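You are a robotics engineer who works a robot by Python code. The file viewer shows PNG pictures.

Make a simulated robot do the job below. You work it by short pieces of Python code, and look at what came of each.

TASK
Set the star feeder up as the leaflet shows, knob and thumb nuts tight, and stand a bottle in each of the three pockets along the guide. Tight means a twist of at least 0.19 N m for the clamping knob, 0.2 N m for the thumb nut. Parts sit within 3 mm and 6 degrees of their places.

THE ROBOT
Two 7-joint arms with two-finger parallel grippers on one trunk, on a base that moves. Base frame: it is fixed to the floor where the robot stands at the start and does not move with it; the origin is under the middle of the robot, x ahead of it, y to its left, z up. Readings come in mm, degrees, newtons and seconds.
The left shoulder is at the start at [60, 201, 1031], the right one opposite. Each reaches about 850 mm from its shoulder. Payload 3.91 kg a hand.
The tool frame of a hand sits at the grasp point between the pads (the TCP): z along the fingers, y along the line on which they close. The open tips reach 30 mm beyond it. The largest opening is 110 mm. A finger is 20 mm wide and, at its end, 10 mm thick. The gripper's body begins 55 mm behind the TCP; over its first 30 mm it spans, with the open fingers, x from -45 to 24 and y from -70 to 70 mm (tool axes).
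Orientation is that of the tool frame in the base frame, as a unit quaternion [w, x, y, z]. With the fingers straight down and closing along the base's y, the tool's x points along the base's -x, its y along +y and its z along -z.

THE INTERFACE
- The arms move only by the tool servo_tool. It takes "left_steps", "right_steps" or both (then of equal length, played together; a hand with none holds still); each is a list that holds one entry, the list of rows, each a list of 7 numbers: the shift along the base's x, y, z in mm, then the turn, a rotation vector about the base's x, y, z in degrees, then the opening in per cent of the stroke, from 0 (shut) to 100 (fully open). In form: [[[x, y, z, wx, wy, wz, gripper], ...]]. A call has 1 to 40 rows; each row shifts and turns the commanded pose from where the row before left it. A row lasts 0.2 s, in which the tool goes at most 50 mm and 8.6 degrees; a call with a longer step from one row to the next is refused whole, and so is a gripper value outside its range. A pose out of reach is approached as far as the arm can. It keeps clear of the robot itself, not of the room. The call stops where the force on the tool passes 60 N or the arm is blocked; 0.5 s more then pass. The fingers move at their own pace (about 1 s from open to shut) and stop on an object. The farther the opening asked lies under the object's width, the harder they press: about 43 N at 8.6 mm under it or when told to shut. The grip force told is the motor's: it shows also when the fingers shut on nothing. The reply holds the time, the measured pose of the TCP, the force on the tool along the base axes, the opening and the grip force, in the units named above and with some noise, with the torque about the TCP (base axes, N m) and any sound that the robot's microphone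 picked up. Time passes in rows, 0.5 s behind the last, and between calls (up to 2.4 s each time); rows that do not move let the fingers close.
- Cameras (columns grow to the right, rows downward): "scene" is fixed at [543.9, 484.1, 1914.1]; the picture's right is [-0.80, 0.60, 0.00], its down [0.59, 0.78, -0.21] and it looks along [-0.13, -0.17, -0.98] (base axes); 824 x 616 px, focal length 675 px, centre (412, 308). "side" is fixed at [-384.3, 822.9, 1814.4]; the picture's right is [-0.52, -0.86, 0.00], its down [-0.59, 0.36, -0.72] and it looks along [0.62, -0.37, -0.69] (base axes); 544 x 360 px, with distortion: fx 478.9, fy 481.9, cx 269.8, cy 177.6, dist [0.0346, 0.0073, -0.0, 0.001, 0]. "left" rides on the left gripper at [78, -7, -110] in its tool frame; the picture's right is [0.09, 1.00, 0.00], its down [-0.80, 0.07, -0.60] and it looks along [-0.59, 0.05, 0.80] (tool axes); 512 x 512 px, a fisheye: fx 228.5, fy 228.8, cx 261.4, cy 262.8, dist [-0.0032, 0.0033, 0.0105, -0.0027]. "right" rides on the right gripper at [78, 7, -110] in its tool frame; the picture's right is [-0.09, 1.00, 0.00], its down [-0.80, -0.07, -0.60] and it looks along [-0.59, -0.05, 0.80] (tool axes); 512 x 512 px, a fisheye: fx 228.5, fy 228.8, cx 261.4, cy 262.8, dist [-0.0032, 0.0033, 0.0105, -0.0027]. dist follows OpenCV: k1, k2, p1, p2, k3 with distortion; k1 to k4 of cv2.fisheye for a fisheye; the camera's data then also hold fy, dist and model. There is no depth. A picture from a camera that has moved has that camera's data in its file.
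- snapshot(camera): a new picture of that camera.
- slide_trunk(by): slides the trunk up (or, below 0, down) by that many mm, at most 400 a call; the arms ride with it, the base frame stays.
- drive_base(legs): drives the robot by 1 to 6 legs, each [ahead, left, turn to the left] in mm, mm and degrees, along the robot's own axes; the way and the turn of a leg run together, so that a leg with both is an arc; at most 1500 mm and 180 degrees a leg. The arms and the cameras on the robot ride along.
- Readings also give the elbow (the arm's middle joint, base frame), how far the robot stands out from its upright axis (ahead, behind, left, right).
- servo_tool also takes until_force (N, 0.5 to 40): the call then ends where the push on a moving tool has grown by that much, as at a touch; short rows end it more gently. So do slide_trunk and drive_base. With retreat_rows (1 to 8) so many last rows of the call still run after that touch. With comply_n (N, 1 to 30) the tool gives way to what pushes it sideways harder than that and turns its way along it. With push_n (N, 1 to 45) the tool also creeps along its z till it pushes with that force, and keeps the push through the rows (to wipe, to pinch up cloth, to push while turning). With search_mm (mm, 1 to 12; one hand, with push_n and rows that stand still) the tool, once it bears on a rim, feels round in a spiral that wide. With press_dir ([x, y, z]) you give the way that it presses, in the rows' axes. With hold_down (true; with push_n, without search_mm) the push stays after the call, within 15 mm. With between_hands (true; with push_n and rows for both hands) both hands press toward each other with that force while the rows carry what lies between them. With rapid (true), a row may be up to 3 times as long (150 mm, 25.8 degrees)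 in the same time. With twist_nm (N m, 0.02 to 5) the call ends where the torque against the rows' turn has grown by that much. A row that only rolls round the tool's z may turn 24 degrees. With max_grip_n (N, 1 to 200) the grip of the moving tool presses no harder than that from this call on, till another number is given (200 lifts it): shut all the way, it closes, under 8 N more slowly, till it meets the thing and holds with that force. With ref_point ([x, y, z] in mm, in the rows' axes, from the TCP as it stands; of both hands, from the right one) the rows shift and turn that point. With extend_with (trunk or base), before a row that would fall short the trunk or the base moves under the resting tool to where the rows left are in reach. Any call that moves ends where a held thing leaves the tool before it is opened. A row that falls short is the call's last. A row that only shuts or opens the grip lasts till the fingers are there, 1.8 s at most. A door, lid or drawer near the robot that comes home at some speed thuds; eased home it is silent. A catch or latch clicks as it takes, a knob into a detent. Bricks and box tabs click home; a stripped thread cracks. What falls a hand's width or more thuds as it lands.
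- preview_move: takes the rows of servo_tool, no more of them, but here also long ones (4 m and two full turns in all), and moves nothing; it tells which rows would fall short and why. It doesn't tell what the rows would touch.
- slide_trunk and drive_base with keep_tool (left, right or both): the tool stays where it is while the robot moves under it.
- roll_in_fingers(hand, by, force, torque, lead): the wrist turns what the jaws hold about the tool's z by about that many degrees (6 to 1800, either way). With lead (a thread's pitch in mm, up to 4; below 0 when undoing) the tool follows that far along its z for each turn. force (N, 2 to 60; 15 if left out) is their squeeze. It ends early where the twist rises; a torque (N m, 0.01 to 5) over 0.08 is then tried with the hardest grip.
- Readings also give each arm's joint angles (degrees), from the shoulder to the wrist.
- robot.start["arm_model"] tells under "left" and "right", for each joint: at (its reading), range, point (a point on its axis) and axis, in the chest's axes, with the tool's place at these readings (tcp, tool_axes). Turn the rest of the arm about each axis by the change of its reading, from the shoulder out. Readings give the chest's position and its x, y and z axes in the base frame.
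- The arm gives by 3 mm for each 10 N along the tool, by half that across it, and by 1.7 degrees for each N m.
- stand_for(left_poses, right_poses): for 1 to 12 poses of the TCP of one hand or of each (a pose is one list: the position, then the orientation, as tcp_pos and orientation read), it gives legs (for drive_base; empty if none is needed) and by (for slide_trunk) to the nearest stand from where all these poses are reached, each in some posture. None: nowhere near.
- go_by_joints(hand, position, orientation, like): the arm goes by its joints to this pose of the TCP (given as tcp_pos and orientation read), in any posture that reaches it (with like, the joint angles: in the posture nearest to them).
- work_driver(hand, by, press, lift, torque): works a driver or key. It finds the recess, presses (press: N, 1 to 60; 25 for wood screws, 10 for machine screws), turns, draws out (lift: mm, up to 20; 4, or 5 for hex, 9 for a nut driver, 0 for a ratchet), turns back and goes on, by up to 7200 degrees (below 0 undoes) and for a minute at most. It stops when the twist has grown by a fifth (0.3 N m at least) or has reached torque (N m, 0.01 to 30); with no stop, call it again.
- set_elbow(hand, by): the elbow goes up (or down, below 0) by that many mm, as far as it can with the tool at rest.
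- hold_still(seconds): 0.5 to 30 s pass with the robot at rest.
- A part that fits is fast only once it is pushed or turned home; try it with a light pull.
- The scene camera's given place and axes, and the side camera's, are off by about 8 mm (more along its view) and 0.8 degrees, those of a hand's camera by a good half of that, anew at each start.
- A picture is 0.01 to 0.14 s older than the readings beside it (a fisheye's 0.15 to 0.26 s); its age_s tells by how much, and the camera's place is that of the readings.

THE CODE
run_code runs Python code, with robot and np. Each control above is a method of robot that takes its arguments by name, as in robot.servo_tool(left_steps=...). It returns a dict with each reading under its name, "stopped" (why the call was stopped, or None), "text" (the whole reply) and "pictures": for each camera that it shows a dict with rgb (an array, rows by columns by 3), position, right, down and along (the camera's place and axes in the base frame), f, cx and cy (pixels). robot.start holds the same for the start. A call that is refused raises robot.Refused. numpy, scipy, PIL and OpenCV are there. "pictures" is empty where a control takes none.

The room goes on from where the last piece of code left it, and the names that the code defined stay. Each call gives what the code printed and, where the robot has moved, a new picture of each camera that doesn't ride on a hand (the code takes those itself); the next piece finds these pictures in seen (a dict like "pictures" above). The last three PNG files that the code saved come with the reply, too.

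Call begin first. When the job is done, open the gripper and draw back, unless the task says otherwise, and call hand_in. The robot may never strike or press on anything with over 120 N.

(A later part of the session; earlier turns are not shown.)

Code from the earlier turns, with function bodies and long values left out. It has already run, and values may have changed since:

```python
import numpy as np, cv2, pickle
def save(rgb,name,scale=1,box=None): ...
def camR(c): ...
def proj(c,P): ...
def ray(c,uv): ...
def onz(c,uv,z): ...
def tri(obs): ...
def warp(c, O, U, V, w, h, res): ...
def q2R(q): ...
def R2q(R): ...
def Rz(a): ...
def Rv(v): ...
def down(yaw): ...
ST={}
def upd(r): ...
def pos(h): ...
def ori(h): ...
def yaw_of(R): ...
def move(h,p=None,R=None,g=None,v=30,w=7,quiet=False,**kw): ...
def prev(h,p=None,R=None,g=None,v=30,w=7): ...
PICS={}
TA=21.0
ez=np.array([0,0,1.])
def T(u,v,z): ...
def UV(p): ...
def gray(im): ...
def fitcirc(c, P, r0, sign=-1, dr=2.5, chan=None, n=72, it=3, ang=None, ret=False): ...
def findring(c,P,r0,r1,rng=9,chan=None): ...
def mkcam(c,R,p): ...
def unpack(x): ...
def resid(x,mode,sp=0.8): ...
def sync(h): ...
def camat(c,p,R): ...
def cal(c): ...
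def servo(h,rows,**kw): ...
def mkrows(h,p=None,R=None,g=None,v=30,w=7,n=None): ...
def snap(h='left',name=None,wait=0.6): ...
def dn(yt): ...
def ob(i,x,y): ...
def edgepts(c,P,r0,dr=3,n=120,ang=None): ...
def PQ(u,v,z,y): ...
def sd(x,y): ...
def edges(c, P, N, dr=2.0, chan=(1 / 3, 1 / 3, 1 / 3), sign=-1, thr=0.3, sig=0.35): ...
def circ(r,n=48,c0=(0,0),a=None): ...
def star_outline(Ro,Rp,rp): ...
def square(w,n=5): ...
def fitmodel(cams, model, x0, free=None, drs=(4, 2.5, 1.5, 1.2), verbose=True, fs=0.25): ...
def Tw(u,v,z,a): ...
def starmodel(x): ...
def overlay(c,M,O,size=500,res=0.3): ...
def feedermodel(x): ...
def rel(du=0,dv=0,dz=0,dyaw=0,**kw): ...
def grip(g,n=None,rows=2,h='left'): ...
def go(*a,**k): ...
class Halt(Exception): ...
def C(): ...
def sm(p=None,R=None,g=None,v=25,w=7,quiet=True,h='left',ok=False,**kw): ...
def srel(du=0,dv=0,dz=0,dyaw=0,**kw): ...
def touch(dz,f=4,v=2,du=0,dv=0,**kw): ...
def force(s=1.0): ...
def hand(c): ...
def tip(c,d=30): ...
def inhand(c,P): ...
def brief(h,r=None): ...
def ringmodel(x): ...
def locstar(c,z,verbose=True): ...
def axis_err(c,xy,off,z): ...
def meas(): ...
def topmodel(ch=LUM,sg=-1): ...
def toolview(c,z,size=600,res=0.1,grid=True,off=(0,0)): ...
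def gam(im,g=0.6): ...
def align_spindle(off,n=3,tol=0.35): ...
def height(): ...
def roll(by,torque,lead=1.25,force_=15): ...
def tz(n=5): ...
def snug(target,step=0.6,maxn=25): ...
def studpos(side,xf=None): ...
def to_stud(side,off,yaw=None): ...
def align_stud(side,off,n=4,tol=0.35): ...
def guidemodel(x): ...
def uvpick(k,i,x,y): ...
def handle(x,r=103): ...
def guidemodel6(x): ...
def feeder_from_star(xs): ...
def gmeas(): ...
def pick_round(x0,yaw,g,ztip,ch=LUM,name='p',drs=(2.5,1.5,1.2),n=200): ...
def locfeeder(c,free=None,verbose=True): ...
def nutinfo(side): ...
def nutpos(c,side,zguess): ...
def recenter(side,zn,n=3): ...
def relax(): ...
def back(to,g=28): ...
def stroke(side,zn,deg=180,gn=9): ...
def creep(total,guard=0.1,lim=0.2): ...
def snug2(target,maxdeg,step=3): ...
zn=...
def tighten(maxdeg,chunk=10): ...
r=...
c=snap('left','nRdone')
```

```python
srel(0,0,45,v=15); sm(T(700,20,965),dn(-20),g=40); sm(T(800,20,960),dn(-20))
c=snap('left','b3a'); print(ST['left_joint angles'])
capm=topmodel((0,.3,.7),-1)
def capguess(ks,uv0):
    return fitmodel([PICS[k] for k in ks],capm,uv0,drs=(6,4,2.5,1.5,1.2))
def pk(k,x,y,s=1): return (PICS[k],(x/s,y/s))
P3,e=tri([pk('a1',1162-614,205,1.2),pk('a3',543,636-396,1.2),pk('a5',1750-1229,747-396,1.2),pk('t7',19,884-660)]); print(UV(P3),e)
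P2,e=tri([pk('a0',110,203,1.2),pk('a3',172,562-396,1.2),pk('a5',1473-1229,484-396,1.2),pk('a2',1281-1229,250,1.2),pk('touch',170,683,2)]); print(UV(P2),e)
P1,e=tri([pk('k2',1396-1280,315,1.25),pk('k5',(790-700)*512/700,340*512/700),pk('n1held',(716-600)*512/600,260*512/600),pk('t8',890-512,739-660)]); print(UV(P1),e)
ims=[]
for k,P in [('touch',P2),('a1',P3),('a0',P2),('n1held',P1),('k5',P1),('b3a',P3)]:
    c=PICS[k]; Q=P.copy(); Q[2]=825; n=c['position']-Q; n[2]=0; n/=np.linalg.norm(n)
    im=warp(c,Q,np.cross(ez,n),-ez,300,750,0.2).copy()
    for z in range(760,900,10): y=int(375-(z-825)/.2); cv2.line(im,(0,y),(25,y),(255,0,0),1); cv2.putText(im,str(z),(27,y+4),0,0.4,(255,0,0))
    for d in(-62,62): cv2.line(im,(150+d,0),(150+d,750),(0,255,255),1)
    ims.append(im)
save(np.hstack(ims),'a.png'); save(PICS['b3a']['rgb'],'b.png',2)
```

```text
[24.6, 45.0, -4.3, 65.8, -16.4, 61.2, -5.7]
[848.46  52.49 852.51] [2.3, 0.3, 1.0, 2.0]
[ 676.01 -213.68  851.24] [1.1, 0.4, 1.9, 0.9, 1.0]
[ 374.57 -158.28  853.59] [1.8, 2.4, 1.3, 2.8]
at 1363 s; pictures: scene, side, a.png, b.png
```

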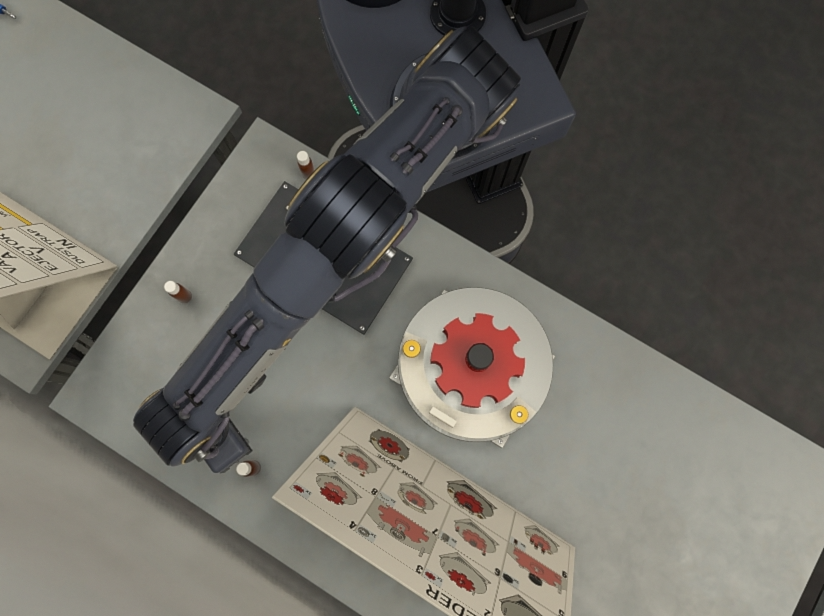

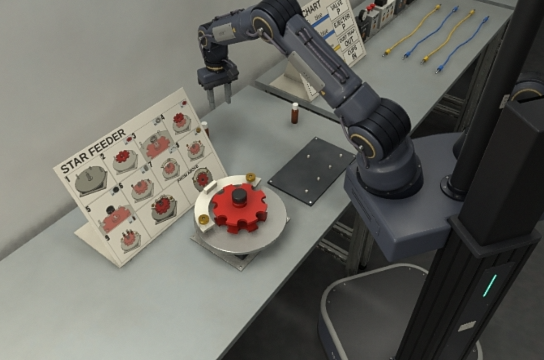

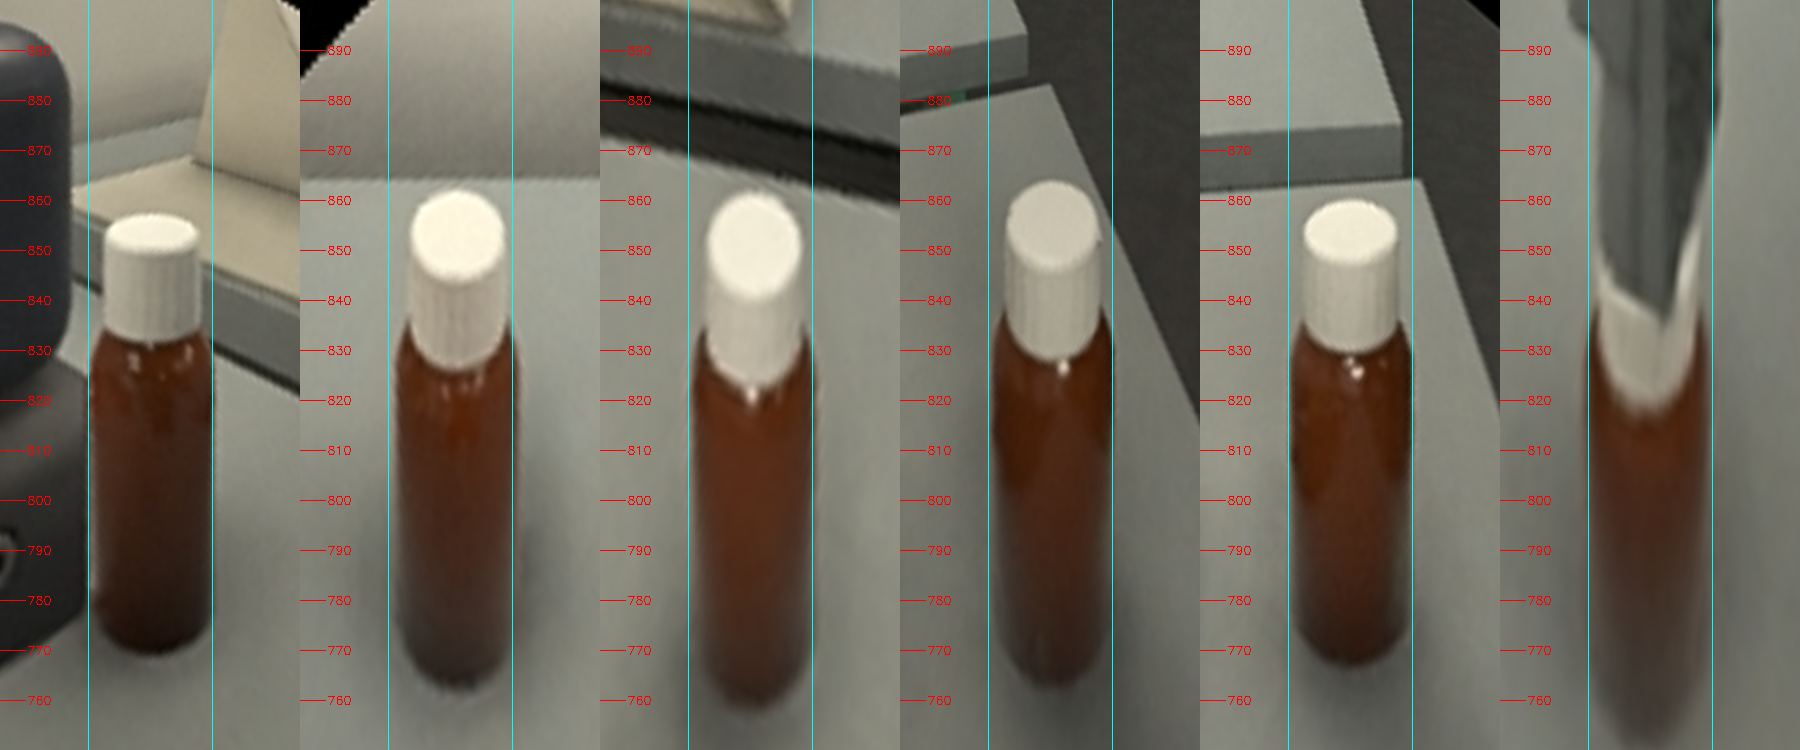

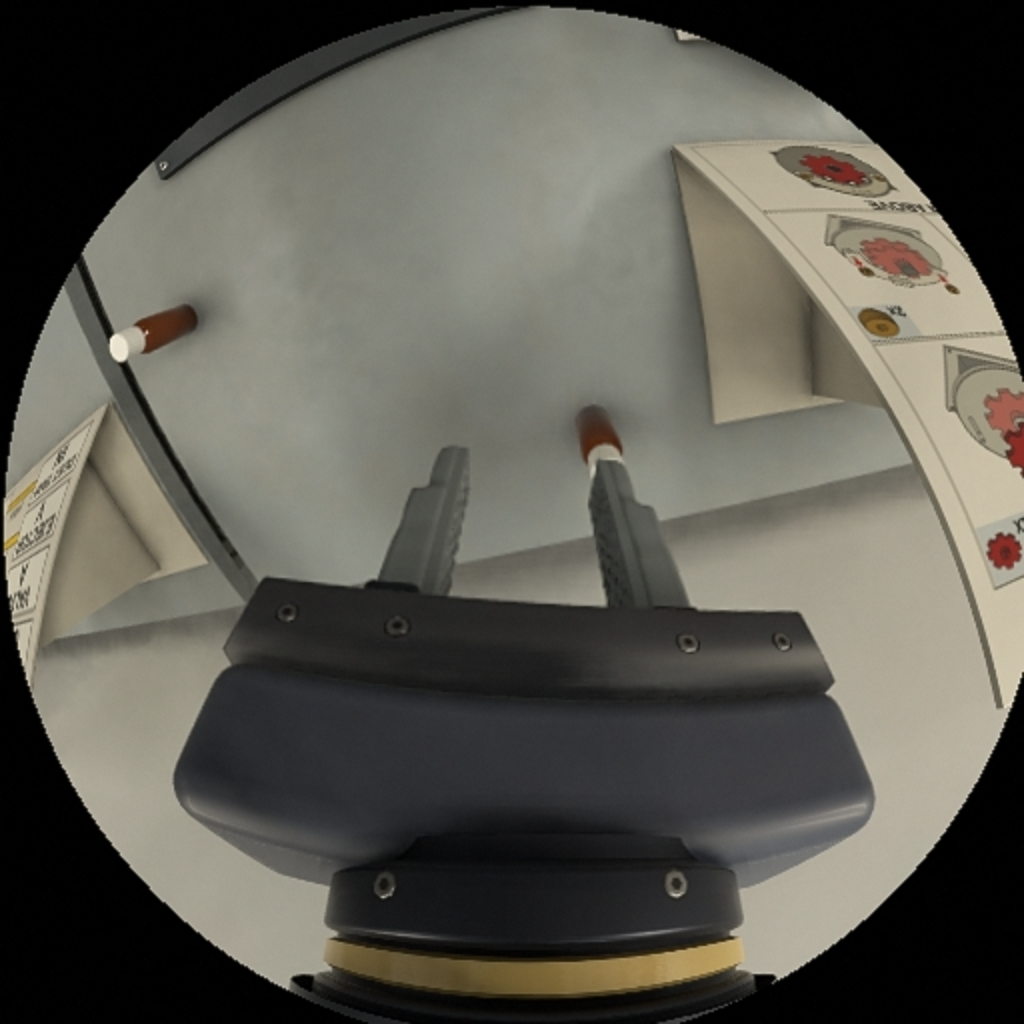

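```python
CAPCH=(0,.3,.7)
def pick_bottle(x0,yaw,name):
    x0=list(x0)
    for it,dzz in enumerate((50,None,None)):
        if it==0: sm(T(x0[0],x0[1],x0[2]+dzz),dn(yaw),g=36,v=10)
        c=snap('left'); 
        # far rim of the cap's top, seen against darker ground, and its near rim
        x=fitmodel([c],capmodel,x0,free=[0,1],drs=(5,3,2,1.5,1.2)); d=x[:2]-tip(c)[:2]; print(hand(c),d,ST['left_joint angles'])
        if it==0: im0=overlay(c,capmodel(x),T(*x[:3]),500,0.1)
        srel(.7*d[0],.7*d[1],0); x0[:2]=x[:2]
        if it<2: 
            r=touch((838-tip(c)[2])*(0.55 if it==0 else 1),f=2.5,v=2.5)
            if r['stopped']: raise Halt('touch')
    grip(0,GN,rows=4); c0=snap('left'); zt=hand(c0)[0][2]-x0[2]
    srel(0,0,15,v=4); force(0.6)
    c=snap('left',name); x=fitmodel([c],capmodel,list(tip(c,zt))+[x0[3]],free=[0,1],drs=(2.5,1.5,1.2)); off=inhand(c,x[:3]); print('top in hand',off)
    im=toolview(c,zt,500,0.1); cv2.circle(im,(int(250+off[1]/.1),int(250-off[0]/.1)),int(x[3]/.1),(0,255,255),1)
    save(np.hstack([im0,im,cv2.resize(c['rgb'],(500,500))]),'a.png',1.3)
    return off
def capmodel(x):
    f=Tw(x[0],x[1],x[2],0); return [f(*circ(x[3]))+(CAPCH,-1,1)]
for ks,P in [(['a0','a1','a3','a5','a2','t7'],P3),(['a0','a3','a5','a2','b3a','touch'],P2)]:
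    print(fitmodel([PICS[k] for k in ks],capmodel,list(UV(P)[:2])+[853.5,9.5],drs=(3,2,1.5)))
GN=30
sm(T(825,40,930),dn(0),v=12)
offB=pick_bottle([848.5,52.5,853.5,9.5],0,'b3held')
```

```text
fit [847.19  51.15 854.56   9.41] n 75 med 0.4
[847.19  51.15 854.56   9.41]
fit [ 676.45 -213.21  853.12    9.25] n 131 med 0.27
[ 676.45 -213.21  853.12    9.25]
fit [848.41  50.91 853.5    9.5 ] n 12 med 0.24
(array([847.58,  52.43, 903.18]), -0.04, array([-0.37, -0.33])) [ 1.02 -1.34] [29.1, 57.4, -7.5, 49.1, -11.3, 63.5, 6.3]
l t=1370.2 uvz=[850.29  52.79 883.2 ] cmd=[849.21  51.56 884.15] yawT=-0.0 tilt=[-0.42, -0.39] F=[-0.09  0.04  0.5 ] T=[ 0.05 -0.02 -0.01] gap=39.7 gf=0.0
fit [844.84  51.9  853.5    9.5 ] n 12 med 0.63
(array([849.46,  52.26, 883.26]), -0.03, array([-0.41, -0.31])) [-4.4 -0.2] [29.6, 59.7, -7.6, 48.1, -11.2, 62.1, 6.2]
l t=1373.1 uvz=[846.48  51.79 867.7 ] cmd=[846.14  51.42 868.89] yawT=-0.0 tilt=[-0.31, -0.41] F=[-0.59 -0.42  0.3 ] T=[ 0.01  0.01 -0.01] gap=39.7 gf=0.1
fit [848.88  50.94 853.5    9.5 ] n 7 med 0.17
(array([845.87,  51.35, 868.44]), -0.07, array([-0.35, -0.34])) [ 3.19 -0.23] [29.9, 60.7, -7.6, 49.1, -11.2, 60.2, 6.3]
l t=1377.2 uvz=[848.69  52.23 869.2 ] cmd=[848.37  51.26 868.89] yawT=-0.0 tilt=[-0.08, -0.45] F=[ 0.16 -0.7   0.4 ] T=[-0.    0.02  0.  ] gap=17.7 gf=25.6
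  mean F [-0.02 -0.25 -0.71] T [0.01 0.01 0.  ] z 884.6 gap 17.7
fit [850.85  51.51 869.22   9.5 ] n 14 med 0.35
top in hand [-2.53 -0.63 14.9 ]
at 1381 s; pictures: scene, side, a.png
```

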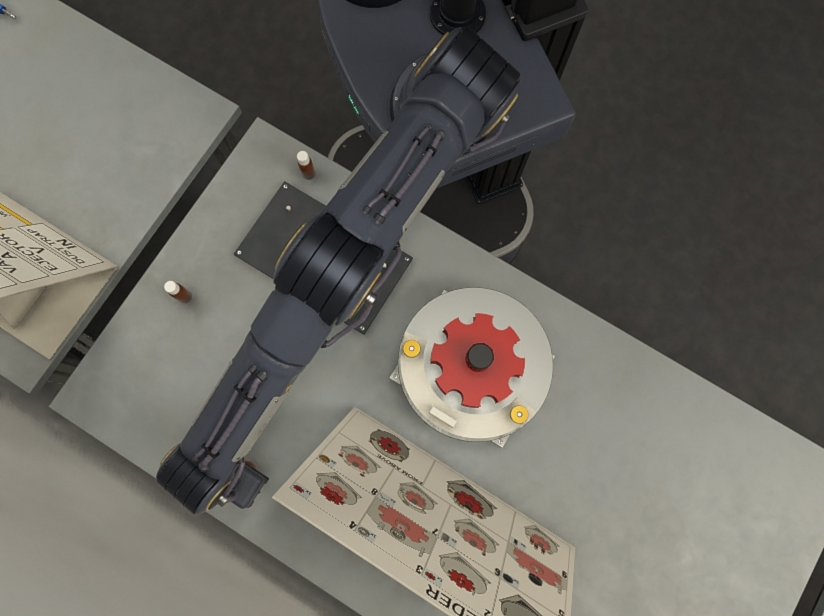

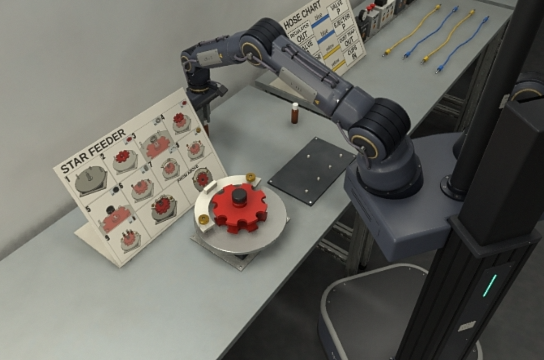

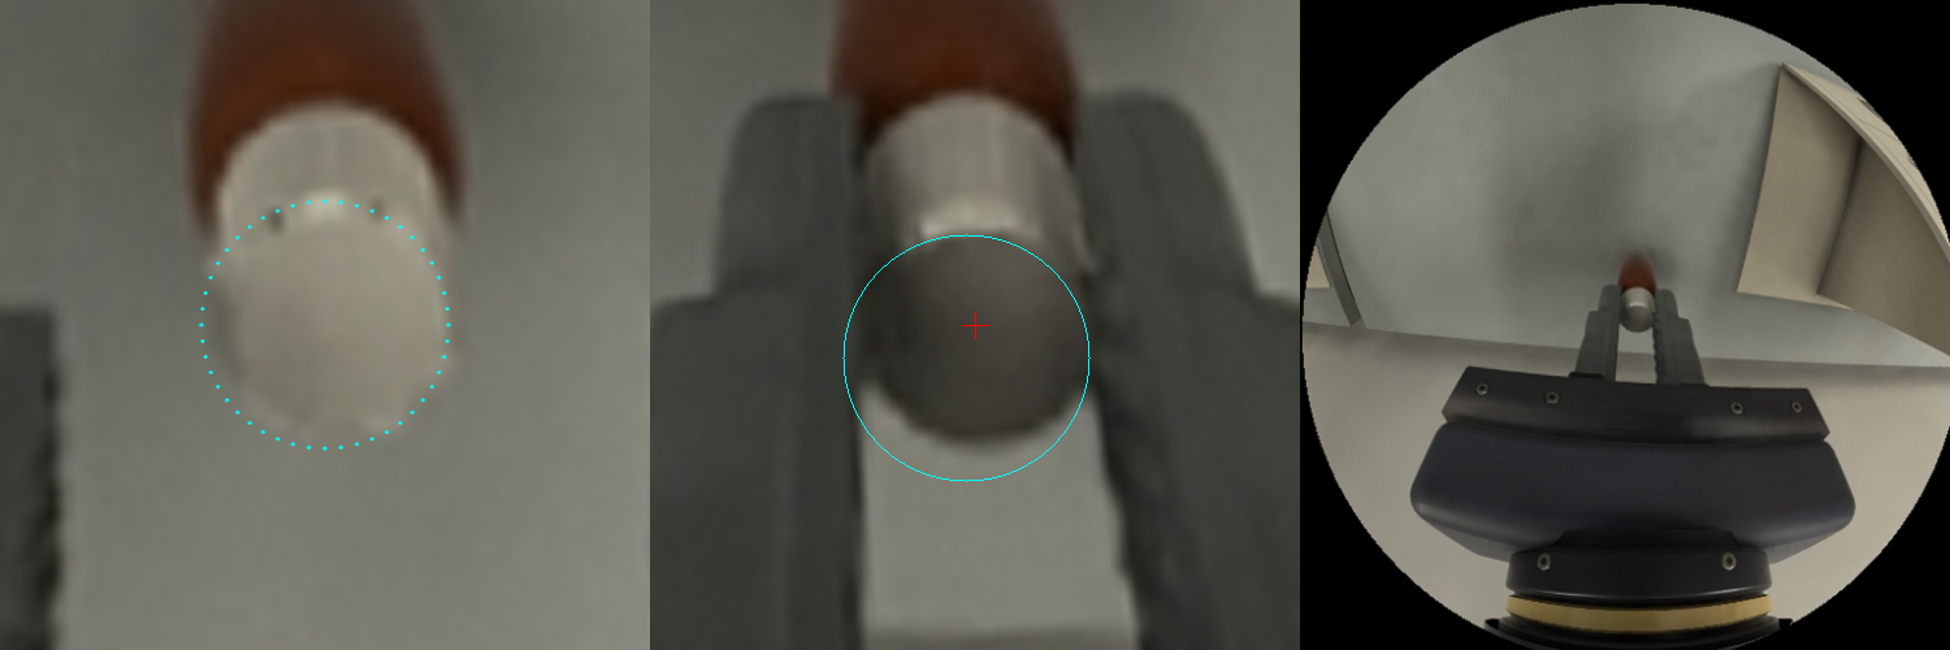

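```python
touch(-17,f=2,v=1.2); grip(0,200,rows=4); c0=snap('left'); ZB=hand(c0)[0][2]-780; print(ZB)
srel(0,0,15,v=4); force(0.6); GN=200
def bottle_axis(c,ZB,show=True):
    # silhouette of the body in a plane facing the camera, and the base's near rim
    O=c['hp']+c['hR']@[0,0,ZB-30]; n=c['position']-O; zt=c['hR'][:,2]; n-=zt*(n@zt); n/=np.linalg.norm(n)
    s=np.cross(zt,n); im=warp(c,O,s,zt,300,800,0.15).copy()
    for z,r in((ZB-2,12),(ZB-48,12),(ZB-57,9.2),(ZB-73.5,9.2)):
        P,N=circ(r,60); W=c['hp']+(P+[0,0,z])@c['hR'].T; d=W-c['position']; t=((O-c['position'])@n)/(d@n); Q=c['position']+d*t[:,None]-O
        for q in Q: cv2.circle(im,(int(q@s/.15+150),int(q@zt/.15+400)),1,(0,255,255),-1)
    return im
c=snap('left','b3held2')
def bview(c,ZB):
    im=toolview(c,ZB-2,600,0.12,off=(-12,0),grid=False); O=c['hp']+c['hR']@[-12,0,ZB-2]
    for z,r in((ZB-2,12),(ZB-48,12),(ZB-57,9.2),(ZB-73.5,9.2)):
        P,N=circ(r,40); W=c['hp']+(P+[0,0,z])@c['hR'].T; d=W-c['position']; n=c['hR'][:,2]; t=((O-c['position'])@n)/(d@n); Q=c['position']+d*t[:,None]-O
        for q in Q: cv2.circle(im,(int(q@c['hR'][:,1]/.12+300),int(-q@c['hR'][:,0]/.12+300)),1,(0,255,255),-1)
    return im
save(bview(c,ZB),'a.png',1.5)
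```

```text
l t=1384.5 uvz=[848.41  50.4  869.1 ] cmd=[848.41  50.4  869.1 ] yawT=-0.0 tilt=[-0.08, -0.45] F=[ 0.02 -0.22 -0.6 ] T=[ 0.01 -0.01 -0.02] gap=17.7 gf=25.3 | stopped in row 15 (left hand): the force on the tool changed by as much as was asked; the commanded pose now lies on the row's line, as far along as the tool got
l t=1385.3 uvz=[847.71  51.64 868.4 ] cmd=[848.41  50.4  869.1 ] yawT=-0.0 tilt=[-0.2, -0.43] F=[-0.6  -0.73 -0.6 ] T=[-0.03 -0.04  0.  ] gap=17.6 gf=43.1
88.45817245254409
  mean F [ 0.16 -0.25 -0.34] T [ 0.01 -0.01  0.  ] z 883.1 gap 17.6
at 1389 s; pictures: scene, side, a.png
```

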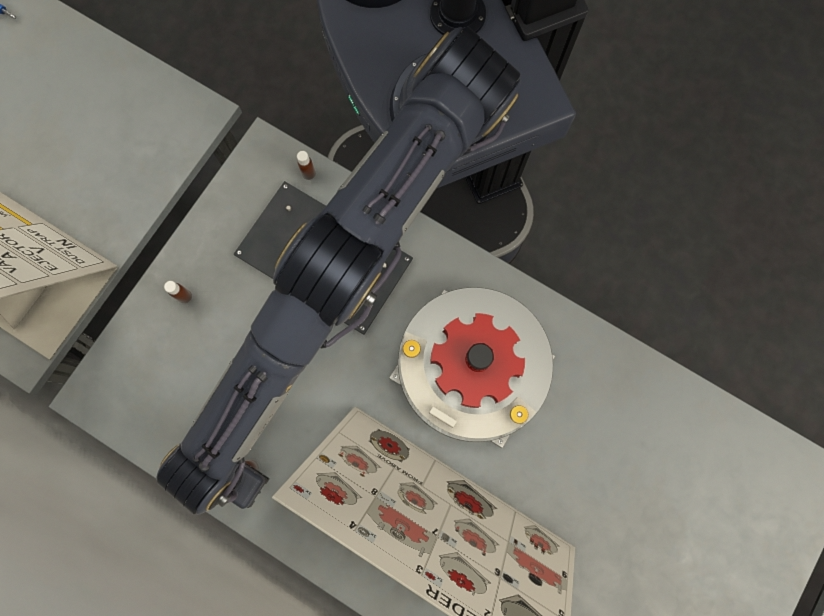

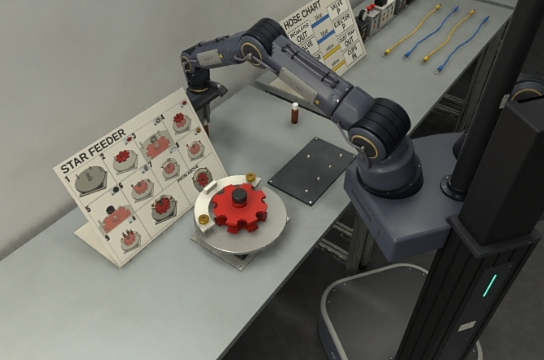

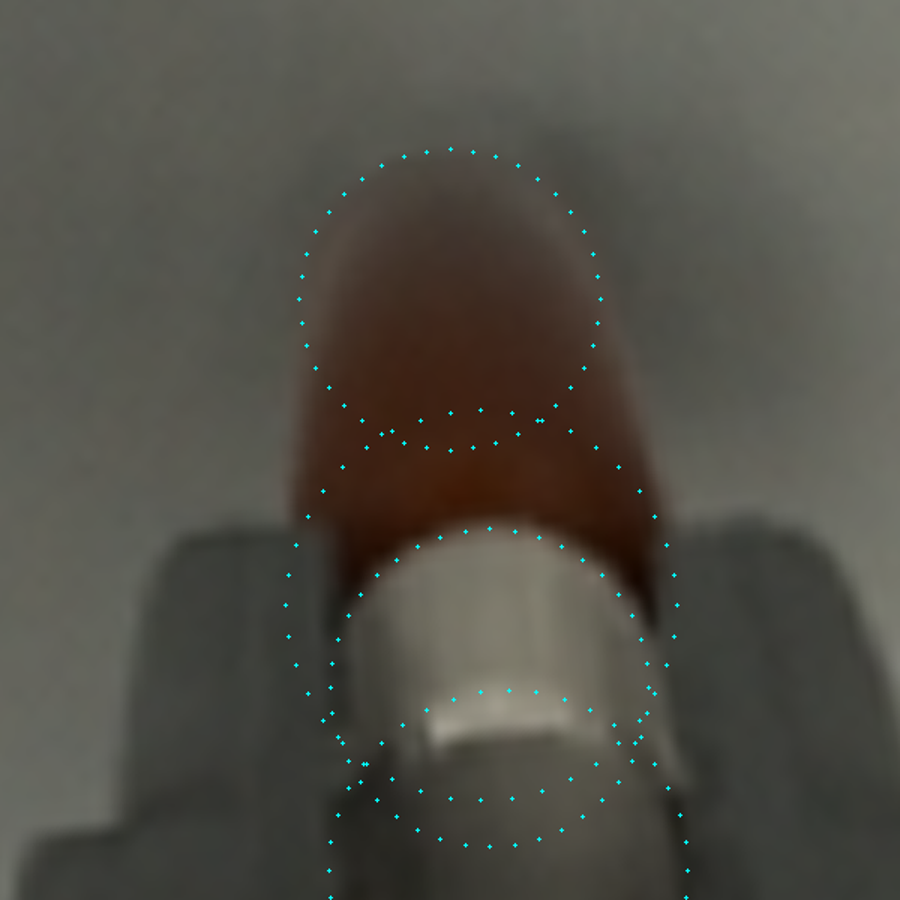

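```python
def pocket(k,xs): 
    a=np.radians(xs[3]+45*k); return np.array([xs[0]+69.2*np.cos(a),xs[1]+69.2*np.sin(a),xs[2]])
def align_pocket(k,off,n=4,tol=0.4):
    for i in range(n):
        c=snap('left'); xs=locstar(c,886,verbose=False); P=pocket(k,xs); B=UV(c['hp']+c['hR']@np.array(off)); d=P[:2]-B[:2]; gap=B[2]-P[2]
        print('xs',xs[:4],hand(c),'err',d,'gap',round(gap,1))
        if np.linalg.norm(d)<tol or i==n-1: break
        kk=0.8 if np.linalg.norm(d)>1.5 else 0.55
        srel(kk*d[0],kk*d[1],0)
    return c,gap
def place_bottle(k,ZB,off=(0.2,0.1)):
    P=pocket(k,[515.2,269.8,886,0.4]); off=[off[0],off[1],ZB]
    sm(T(P[0],P[1],930+ZB),dn(45*k),v=16,w=5); sm(T(P[0],P[1],895+ZB),v=10)
    c,gap=align_pocket(k,off,2); touch(-(gap-3),f=2.5,v=1.5)
    c,gap=align_pocket(k,off,4); save(c['rgb'],'a.png',2)
    r=touch(-20,f=2.5,v=1.0); force(0.6)
    if not r['stopped']:
        r=touch(-36,f=3,v=1.5); force(0.6)
    c=snap('left'); print(hand(c),'bottom at',hand(c)[0][2]-ZB); save(c['rgb'],'b.png',2)
    return hand(c)[0][2]-ZB
sm(T(720,20,890),v=16); sm(T(640,60,1019),v=16)
zb=place_bottle(1,ZB)
```

```text
xs [515.1  269.12 886.79   0.35] (array([565.12, 320.62, 983.49]), 45.16, array([-0.2 , -0.14])) err [-0.87 -1.98] gap 8.2
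xs [514.36 270.12 887.15   0.35] (array([563.21, 319.14, 983.56]), 45.16, array([-0.18, -0.11])) err [0.27 0.45] gap 8.0
l t=1404.5 uvz=[563.37 319.1  977.8 ] cmd=[563.1  317.49 978.5 ] yawT=45.2 tilt=[-0.2, -0.16] F=[ 0.68 -0.47 -0.1 ] T=[-0.02 -0.02  0.  ] gap=17.6 gf=43.0
xs [514.5  269.63 886.42   0.37] (array([563.51, 318.81, 977.42]), 45.18, array([-0.17, -0.11])) err [0.08 0.3 ] gap 2.5
l t=1409.4 uvz=[564.35 321.08 957.9 ] cmd=[563.1  317.49 958.5 ] yawT=45.2 tilt=[-0.2, -0.16] F=[-0.41  0.05 -0.9 ] T=[0.01 0.03 0.02] gap=17.6 gf=42.6
  mean F [-0.33  0.3  -0.46] T [ 0.02  0.   -0.01] z 958.2 gap 17.6
l t=1414.8 uvz=[562.9  318.42 927.8 ] cmd=[562.9  318.42 927.8 ] yawT=45.2 tilt=[-0.2, -0.16] F=[-0.45 -0.04 -0.4 ] T=[ 0.01  0.03 -0.02] gap=17.6 gf=42.8 | stopped in row 21 (left hand): the force on the tool changed by as much as was asked; the commanded pose now lies on the row's line, as far along as the tool got
  mean F [-0.01  0.25 -0.52] T [ 0.02  0.   -0.02] z 927.9 gap 17.6
(array([563.13, 318.78, 928.11]), 45.16, array([-0.18, -0.12])) bottom at 839.649321674412
at 1416 s; pictures: scene, side, a.png, b.png
```

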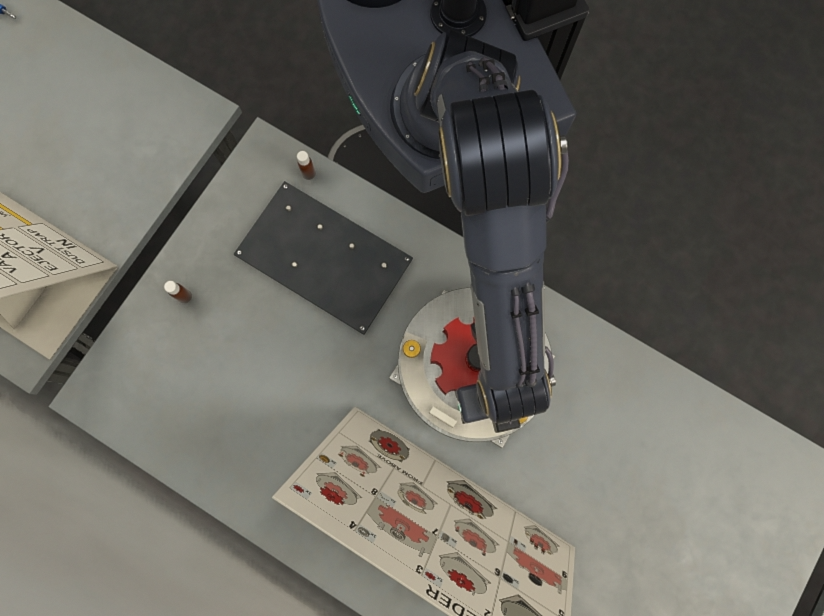

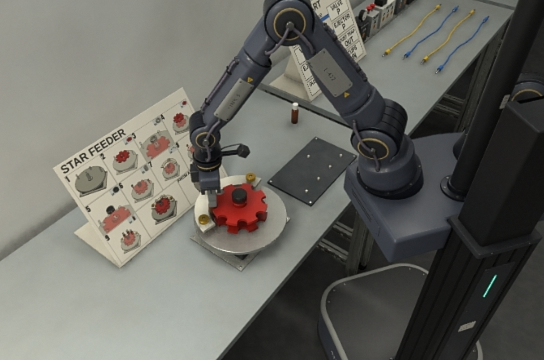

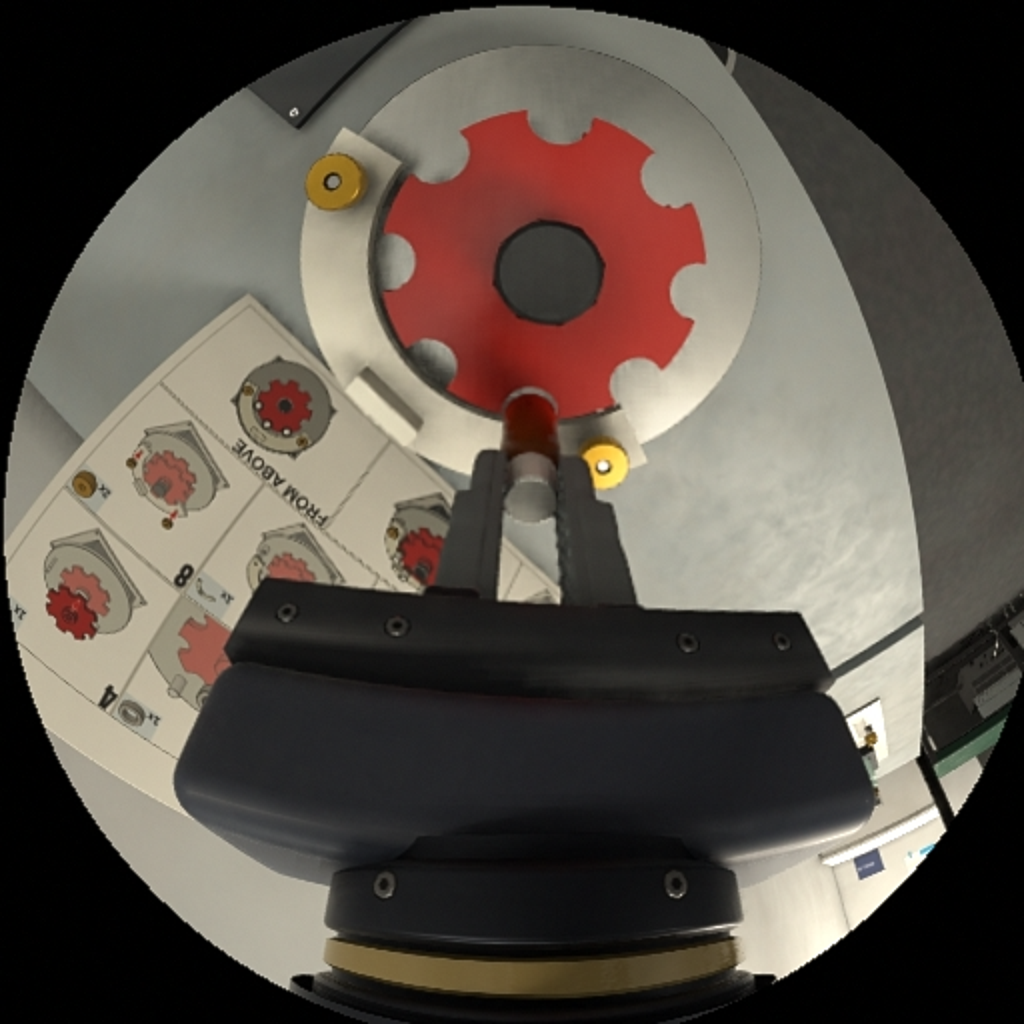

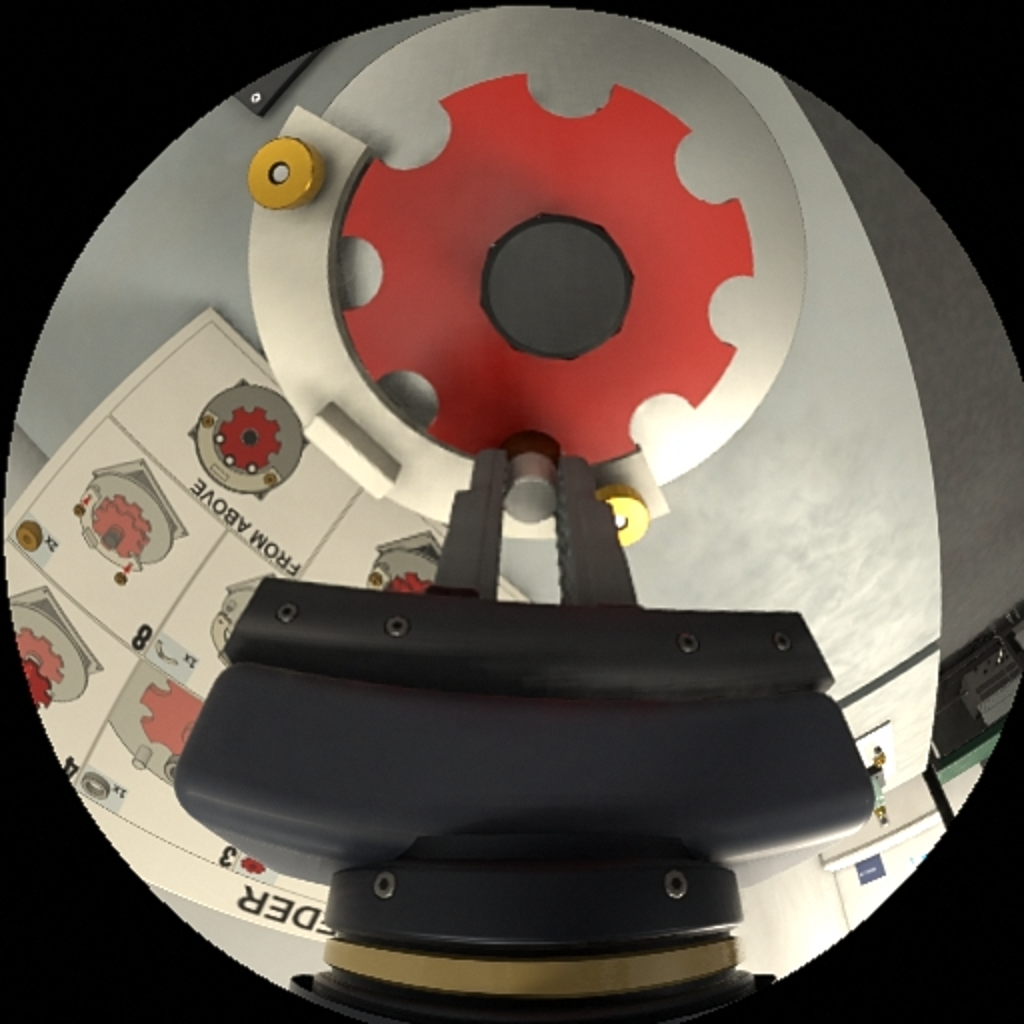

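```python
grip(30,rows=3); srel(0,0,45,v=10)
c=snap('left','bottle1placed'); save(c['rgb'],'b.png',2)
def rimmodel(yaw):
    def m(x):
        f=Tw(x[0],x[1],x[2],yaw+180); return [f(*circ(x[3],a=np.linspace(-70,70,21)),-16.5)+(CAPCH,-1,0)]
    return m
def pick_bottle(x0,yaw,name,zhov=50):
    x0=list(x0); m=rimmodel(yaw)
    sm(T(x0[0],x0[1],x0[2]+zhov),dn(yaw),g=36,v=10)
    for it in range(4):
        c=snap('left'); x=fitmodel([c],m,x0,free=[0,1],drs=(5,3,2,1.5,1.2)); d=x[:2]-tip(c)[:2]; print(hand(c),d,ST['left_joint angles'])
        if it==0: im0=overlay(c,m(x),T(*x[:3]),600,0.1)
        if it>=2 and np.linalg.norm(d)<0.6: break
        assert np.linalg.norm(d)<6
        srel(.65*d[0],.65*d[1],0); x0[:2]=x[:2]
        if it<2: 
            r=touch((838-tip(c)[2])*(0.55 if it==0 else 1),f=2.5,v=2.5)
            if r['stopped']: raise Halt('touch')
    grip(0,200,rows=4); c0=snap('left'); ZB=hand(c0)[0][2]-780
    srel(0,0,15,v=4); force(0.6)
    c=snap('left',name); x=fitmodel([c],m,list(tip(c,ZB-73.5))+[x0[3]],free=[0,1],drs=(2.5,1.5,1.2)); off=inhand(c,x[:3]); print('ZB',ZB,'in hand',off)
    save(np.hstack([im0,bview(c,ZB),cv2.resize(c['rgb'],(600,600))]),'a.png')
    return ZB,off
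sm(T(620,80,975),dn(10),g=36); sm(T(676,-200,940),dn(0))
ZB,off=pick_bottle([676.4,-213.2,853.5,9.4],0,'b2held')
```

```text
l t=1417.1 uvz=[563.53 319.79 928.  ] cmd=[562.9  318.42 927.8 ] yawT=45.2 tilt=[-0.2, -0.16] F=[-1.4   0.54 -0.2 ] T=[-0.04 -0.01  0.  ] gap=33.4 gf=0.1
fit [ 674.33 -212.81  853.5     9.4 ] n 21 med 0.07
(array([ 676.92, -212.89,  904.23]), 0.09, array([-0.13,  0.32])) [-2.52 -0.09] [-6.5, 55.1, -13.1, 78.0, -12.8, 48.1, 42.3]
l t=1431.6 uvz=[ 675.81 -213.68  884.8 ] cmd=[ 674.76 -213.26  883.57] yawT=0.1 tilt=[-0.16, 0.38] F=[-0.32  0.01 -0.8 ] T=[-0.02  0.02 -0.02] gap=39.3 gf=0.1
fit [ 674.71 -213.15  853.5     9.4 ] n 21 med 0.04
(array([ 675.24, -213.79,  884.27]), 0.06, array([-0.15,  0.3 ])) [-0.46  0.49] [-6.0, 57.3, -13.2, 78.0, -12.8, 45.8, 42.5]
l t=1434.2 uvz=[ 675.44 -213.54  869.1 ] cmd=[ 674.46 -212.94  867.3 ] yawT=0.1 tilt=[-0.16, 0.38] F=[ 0.63 -0.03 -0.9 ] T=[-0.04  0.01  0.01] gap=39.3 gf=0.1
fit [ 674.41 -212.76  853.5     9.4 ] n 21 med 0.09
(array([ 674.72, -213.31,  869.16]), 0.13, array([-0.08,  0.29])) [-0.27  0.41] [-5.3, 59.2, -13.2, 77.6, -12.8, 44.2, 42.5]
l t=1436.4 uvz=[ 675.49 -213.67  868.7 ] cmd=[ 674.46 -212.94  867.3 ] yawT=0.1 tilt=[-0.16, 0.38] F=[-0.86  0.55  0.3 ] T=[-0.01  0.    0.03] gap=17.3 gf=43.6
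  mean F [-0.04  0.12 -0.53] T [-0.    0.04 -0.03] z 883.0 gap 17.3
fit [ 675.15 -213.62  867.75    9.4 ] n 19 med 0.05
ZB 88.18744493960696 in hand [ 0.48  0.34 14.69]
at 1440 s; pictures: scene, side, b.png, a.png
```

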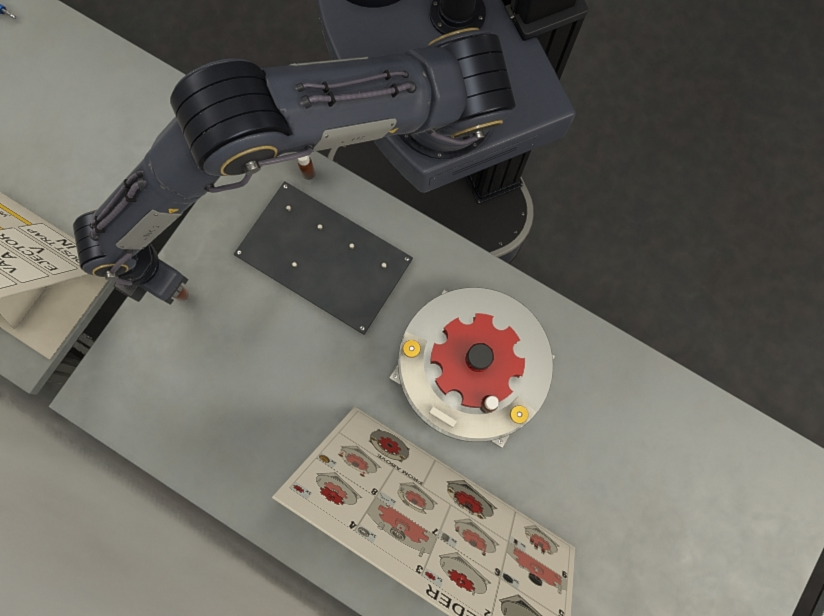

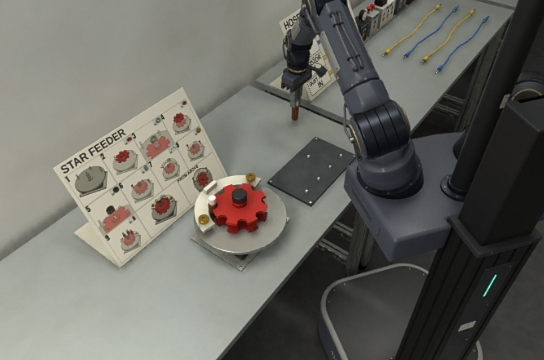

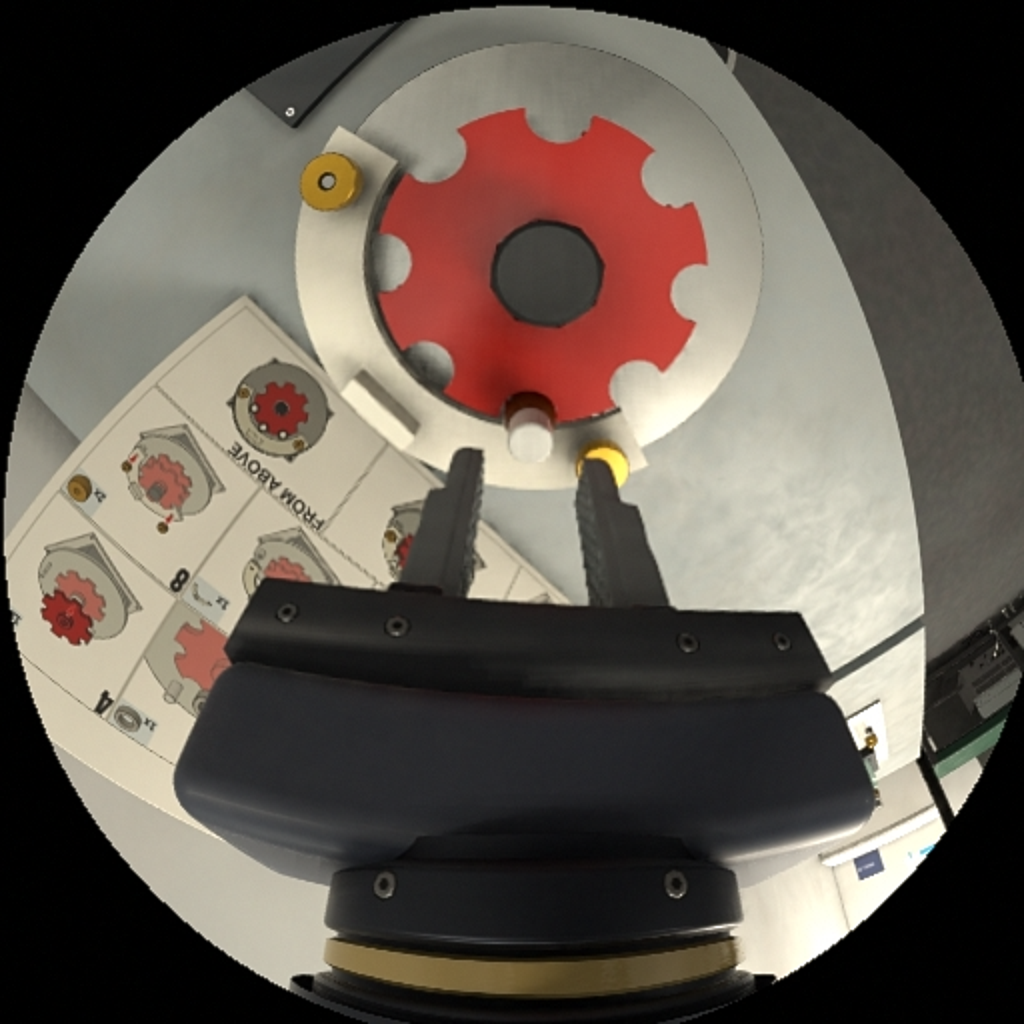

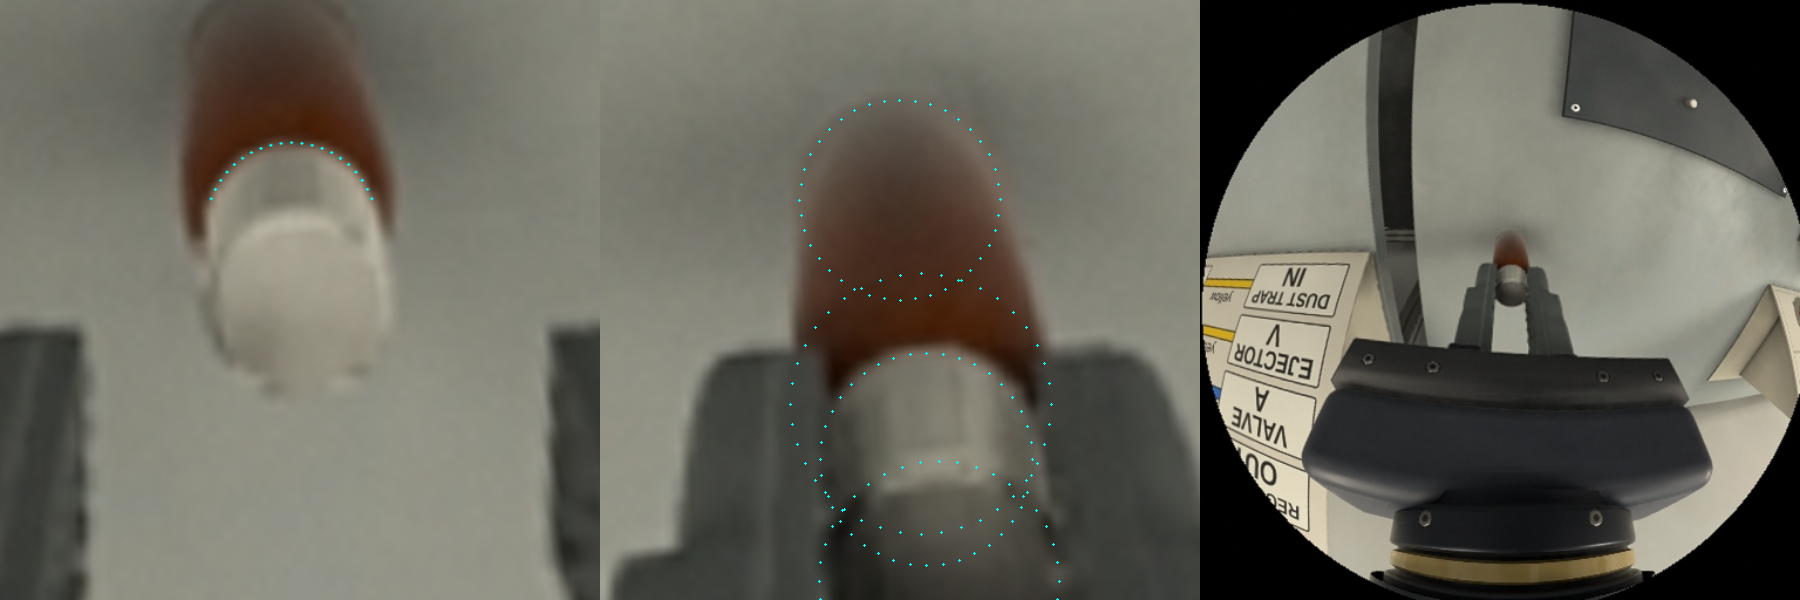

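```python
sm(T(650,0,895),v=16); sm(T(630,70,1019),v=16)
zb=place_bottle(0,ZB,off=(0.3,0.2))
if zb<842:
    grip(30,rows=3); srel(0,0,45,v=10)
    c=snap('left','bottle2placed'); save(c['rgb'],'b.png',2)
```

```text
xs [514.95 269.76 886.64   0.4 ] (array([584.88, 270.54, 984.04]), 0.05, array([-0.11,  0.32])) err [-0.26 -0.98] gap 9.2
xs [514.93 269.76 886.66   0.4 ] (array([584.88, 270.53, 984.04]), 0.05, array([-0.11,  0.31])) err [-0.28 -0.97] gap 9.2
l t=1454.7 uvz=[583.96 270.6  978.  ] cmd=[584.26 269.74 976.99] yawT=0.1 tilt=[-0.07, 0.25] F=[ 0.29  0.21 -0.8 ] T=[ 0.03  0.04 -0.02] gap=17.3 gf=42.7
xs [514.43 269.33 886.51   0.47] (array([584.15, 270.43, 977.77]), 0.14, array([-0.15,  0.26])) err [ 0.01 -1.14] gap 3.1
xs [514.43 269.3  886.51   0.46] (array([584.14, 270.39, 977.77]), 0.15, array([-0.15,  0.26])) err [ 0.02 -1.13] gap 3.1
xs [514.68 269.7  886.87   0.45] (array([585.13, 269.33, 977.86]), 0.09, array([-0.15,  0.27])) err [-0.72  0.29] gap 2.8
xs [514.68 269.71 886.88   0.43] (array([585.08, 269.35, 977.86]), 0.09, array([-0.16,  0.27])) err [-0.67  0.26] gap 2.8
l t=1462.7 uvz=[583.47 268.22 958.  ] cmd=[583.87 268.66 956.99] yawT=0.2 tilt=[-0.18, 0.27] F=[ 0.35 -0.78 -0.2 ] T=[0.01 0.01 0.01] gap=17.3 gf=42.7
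  mean F [ 0.13  0.17 -0.61] T [ 0.   -0.02 -0.02] z 958.1 gap 17.3
l t=1468.3 uvz=[584.98 267.96 928.5 ] cmd=[584.98 267.96 928.5 ] yawT=0.2 tilt=[-0.18, 0.27] F=[-1.11  0.75 -0.2 ] T=[-0.01  0.    0.  ] gap=17.3 gf=43.1 | stopped in row 22 (left hand): the force on the tool changed by as much as was asked; the commanded pose now lies on the row's line, as far along as the tool got
  mean F [-0.11  0.12 -0.17] T [-0.01  0.    0.02] z 928.6 gap 17.3
(array([584.33, 267.89, 928.04]), 0.16, array([-0.11,  0.27])) bottom at 839.8539397372031
l t=1470.6 uvz=[585.56 269.45 927.2 ] cmd=[584.98 267.96 928.5 ] yawT=0.2 tilt=[-0.18, 0.27] F=[ 0.22 -0.83  0.1 ] T=[-0.01  0.01  0.01] gap=33.5 gf=0.0
at 1473 s; pictures: scene, side, a.png, b.png
```

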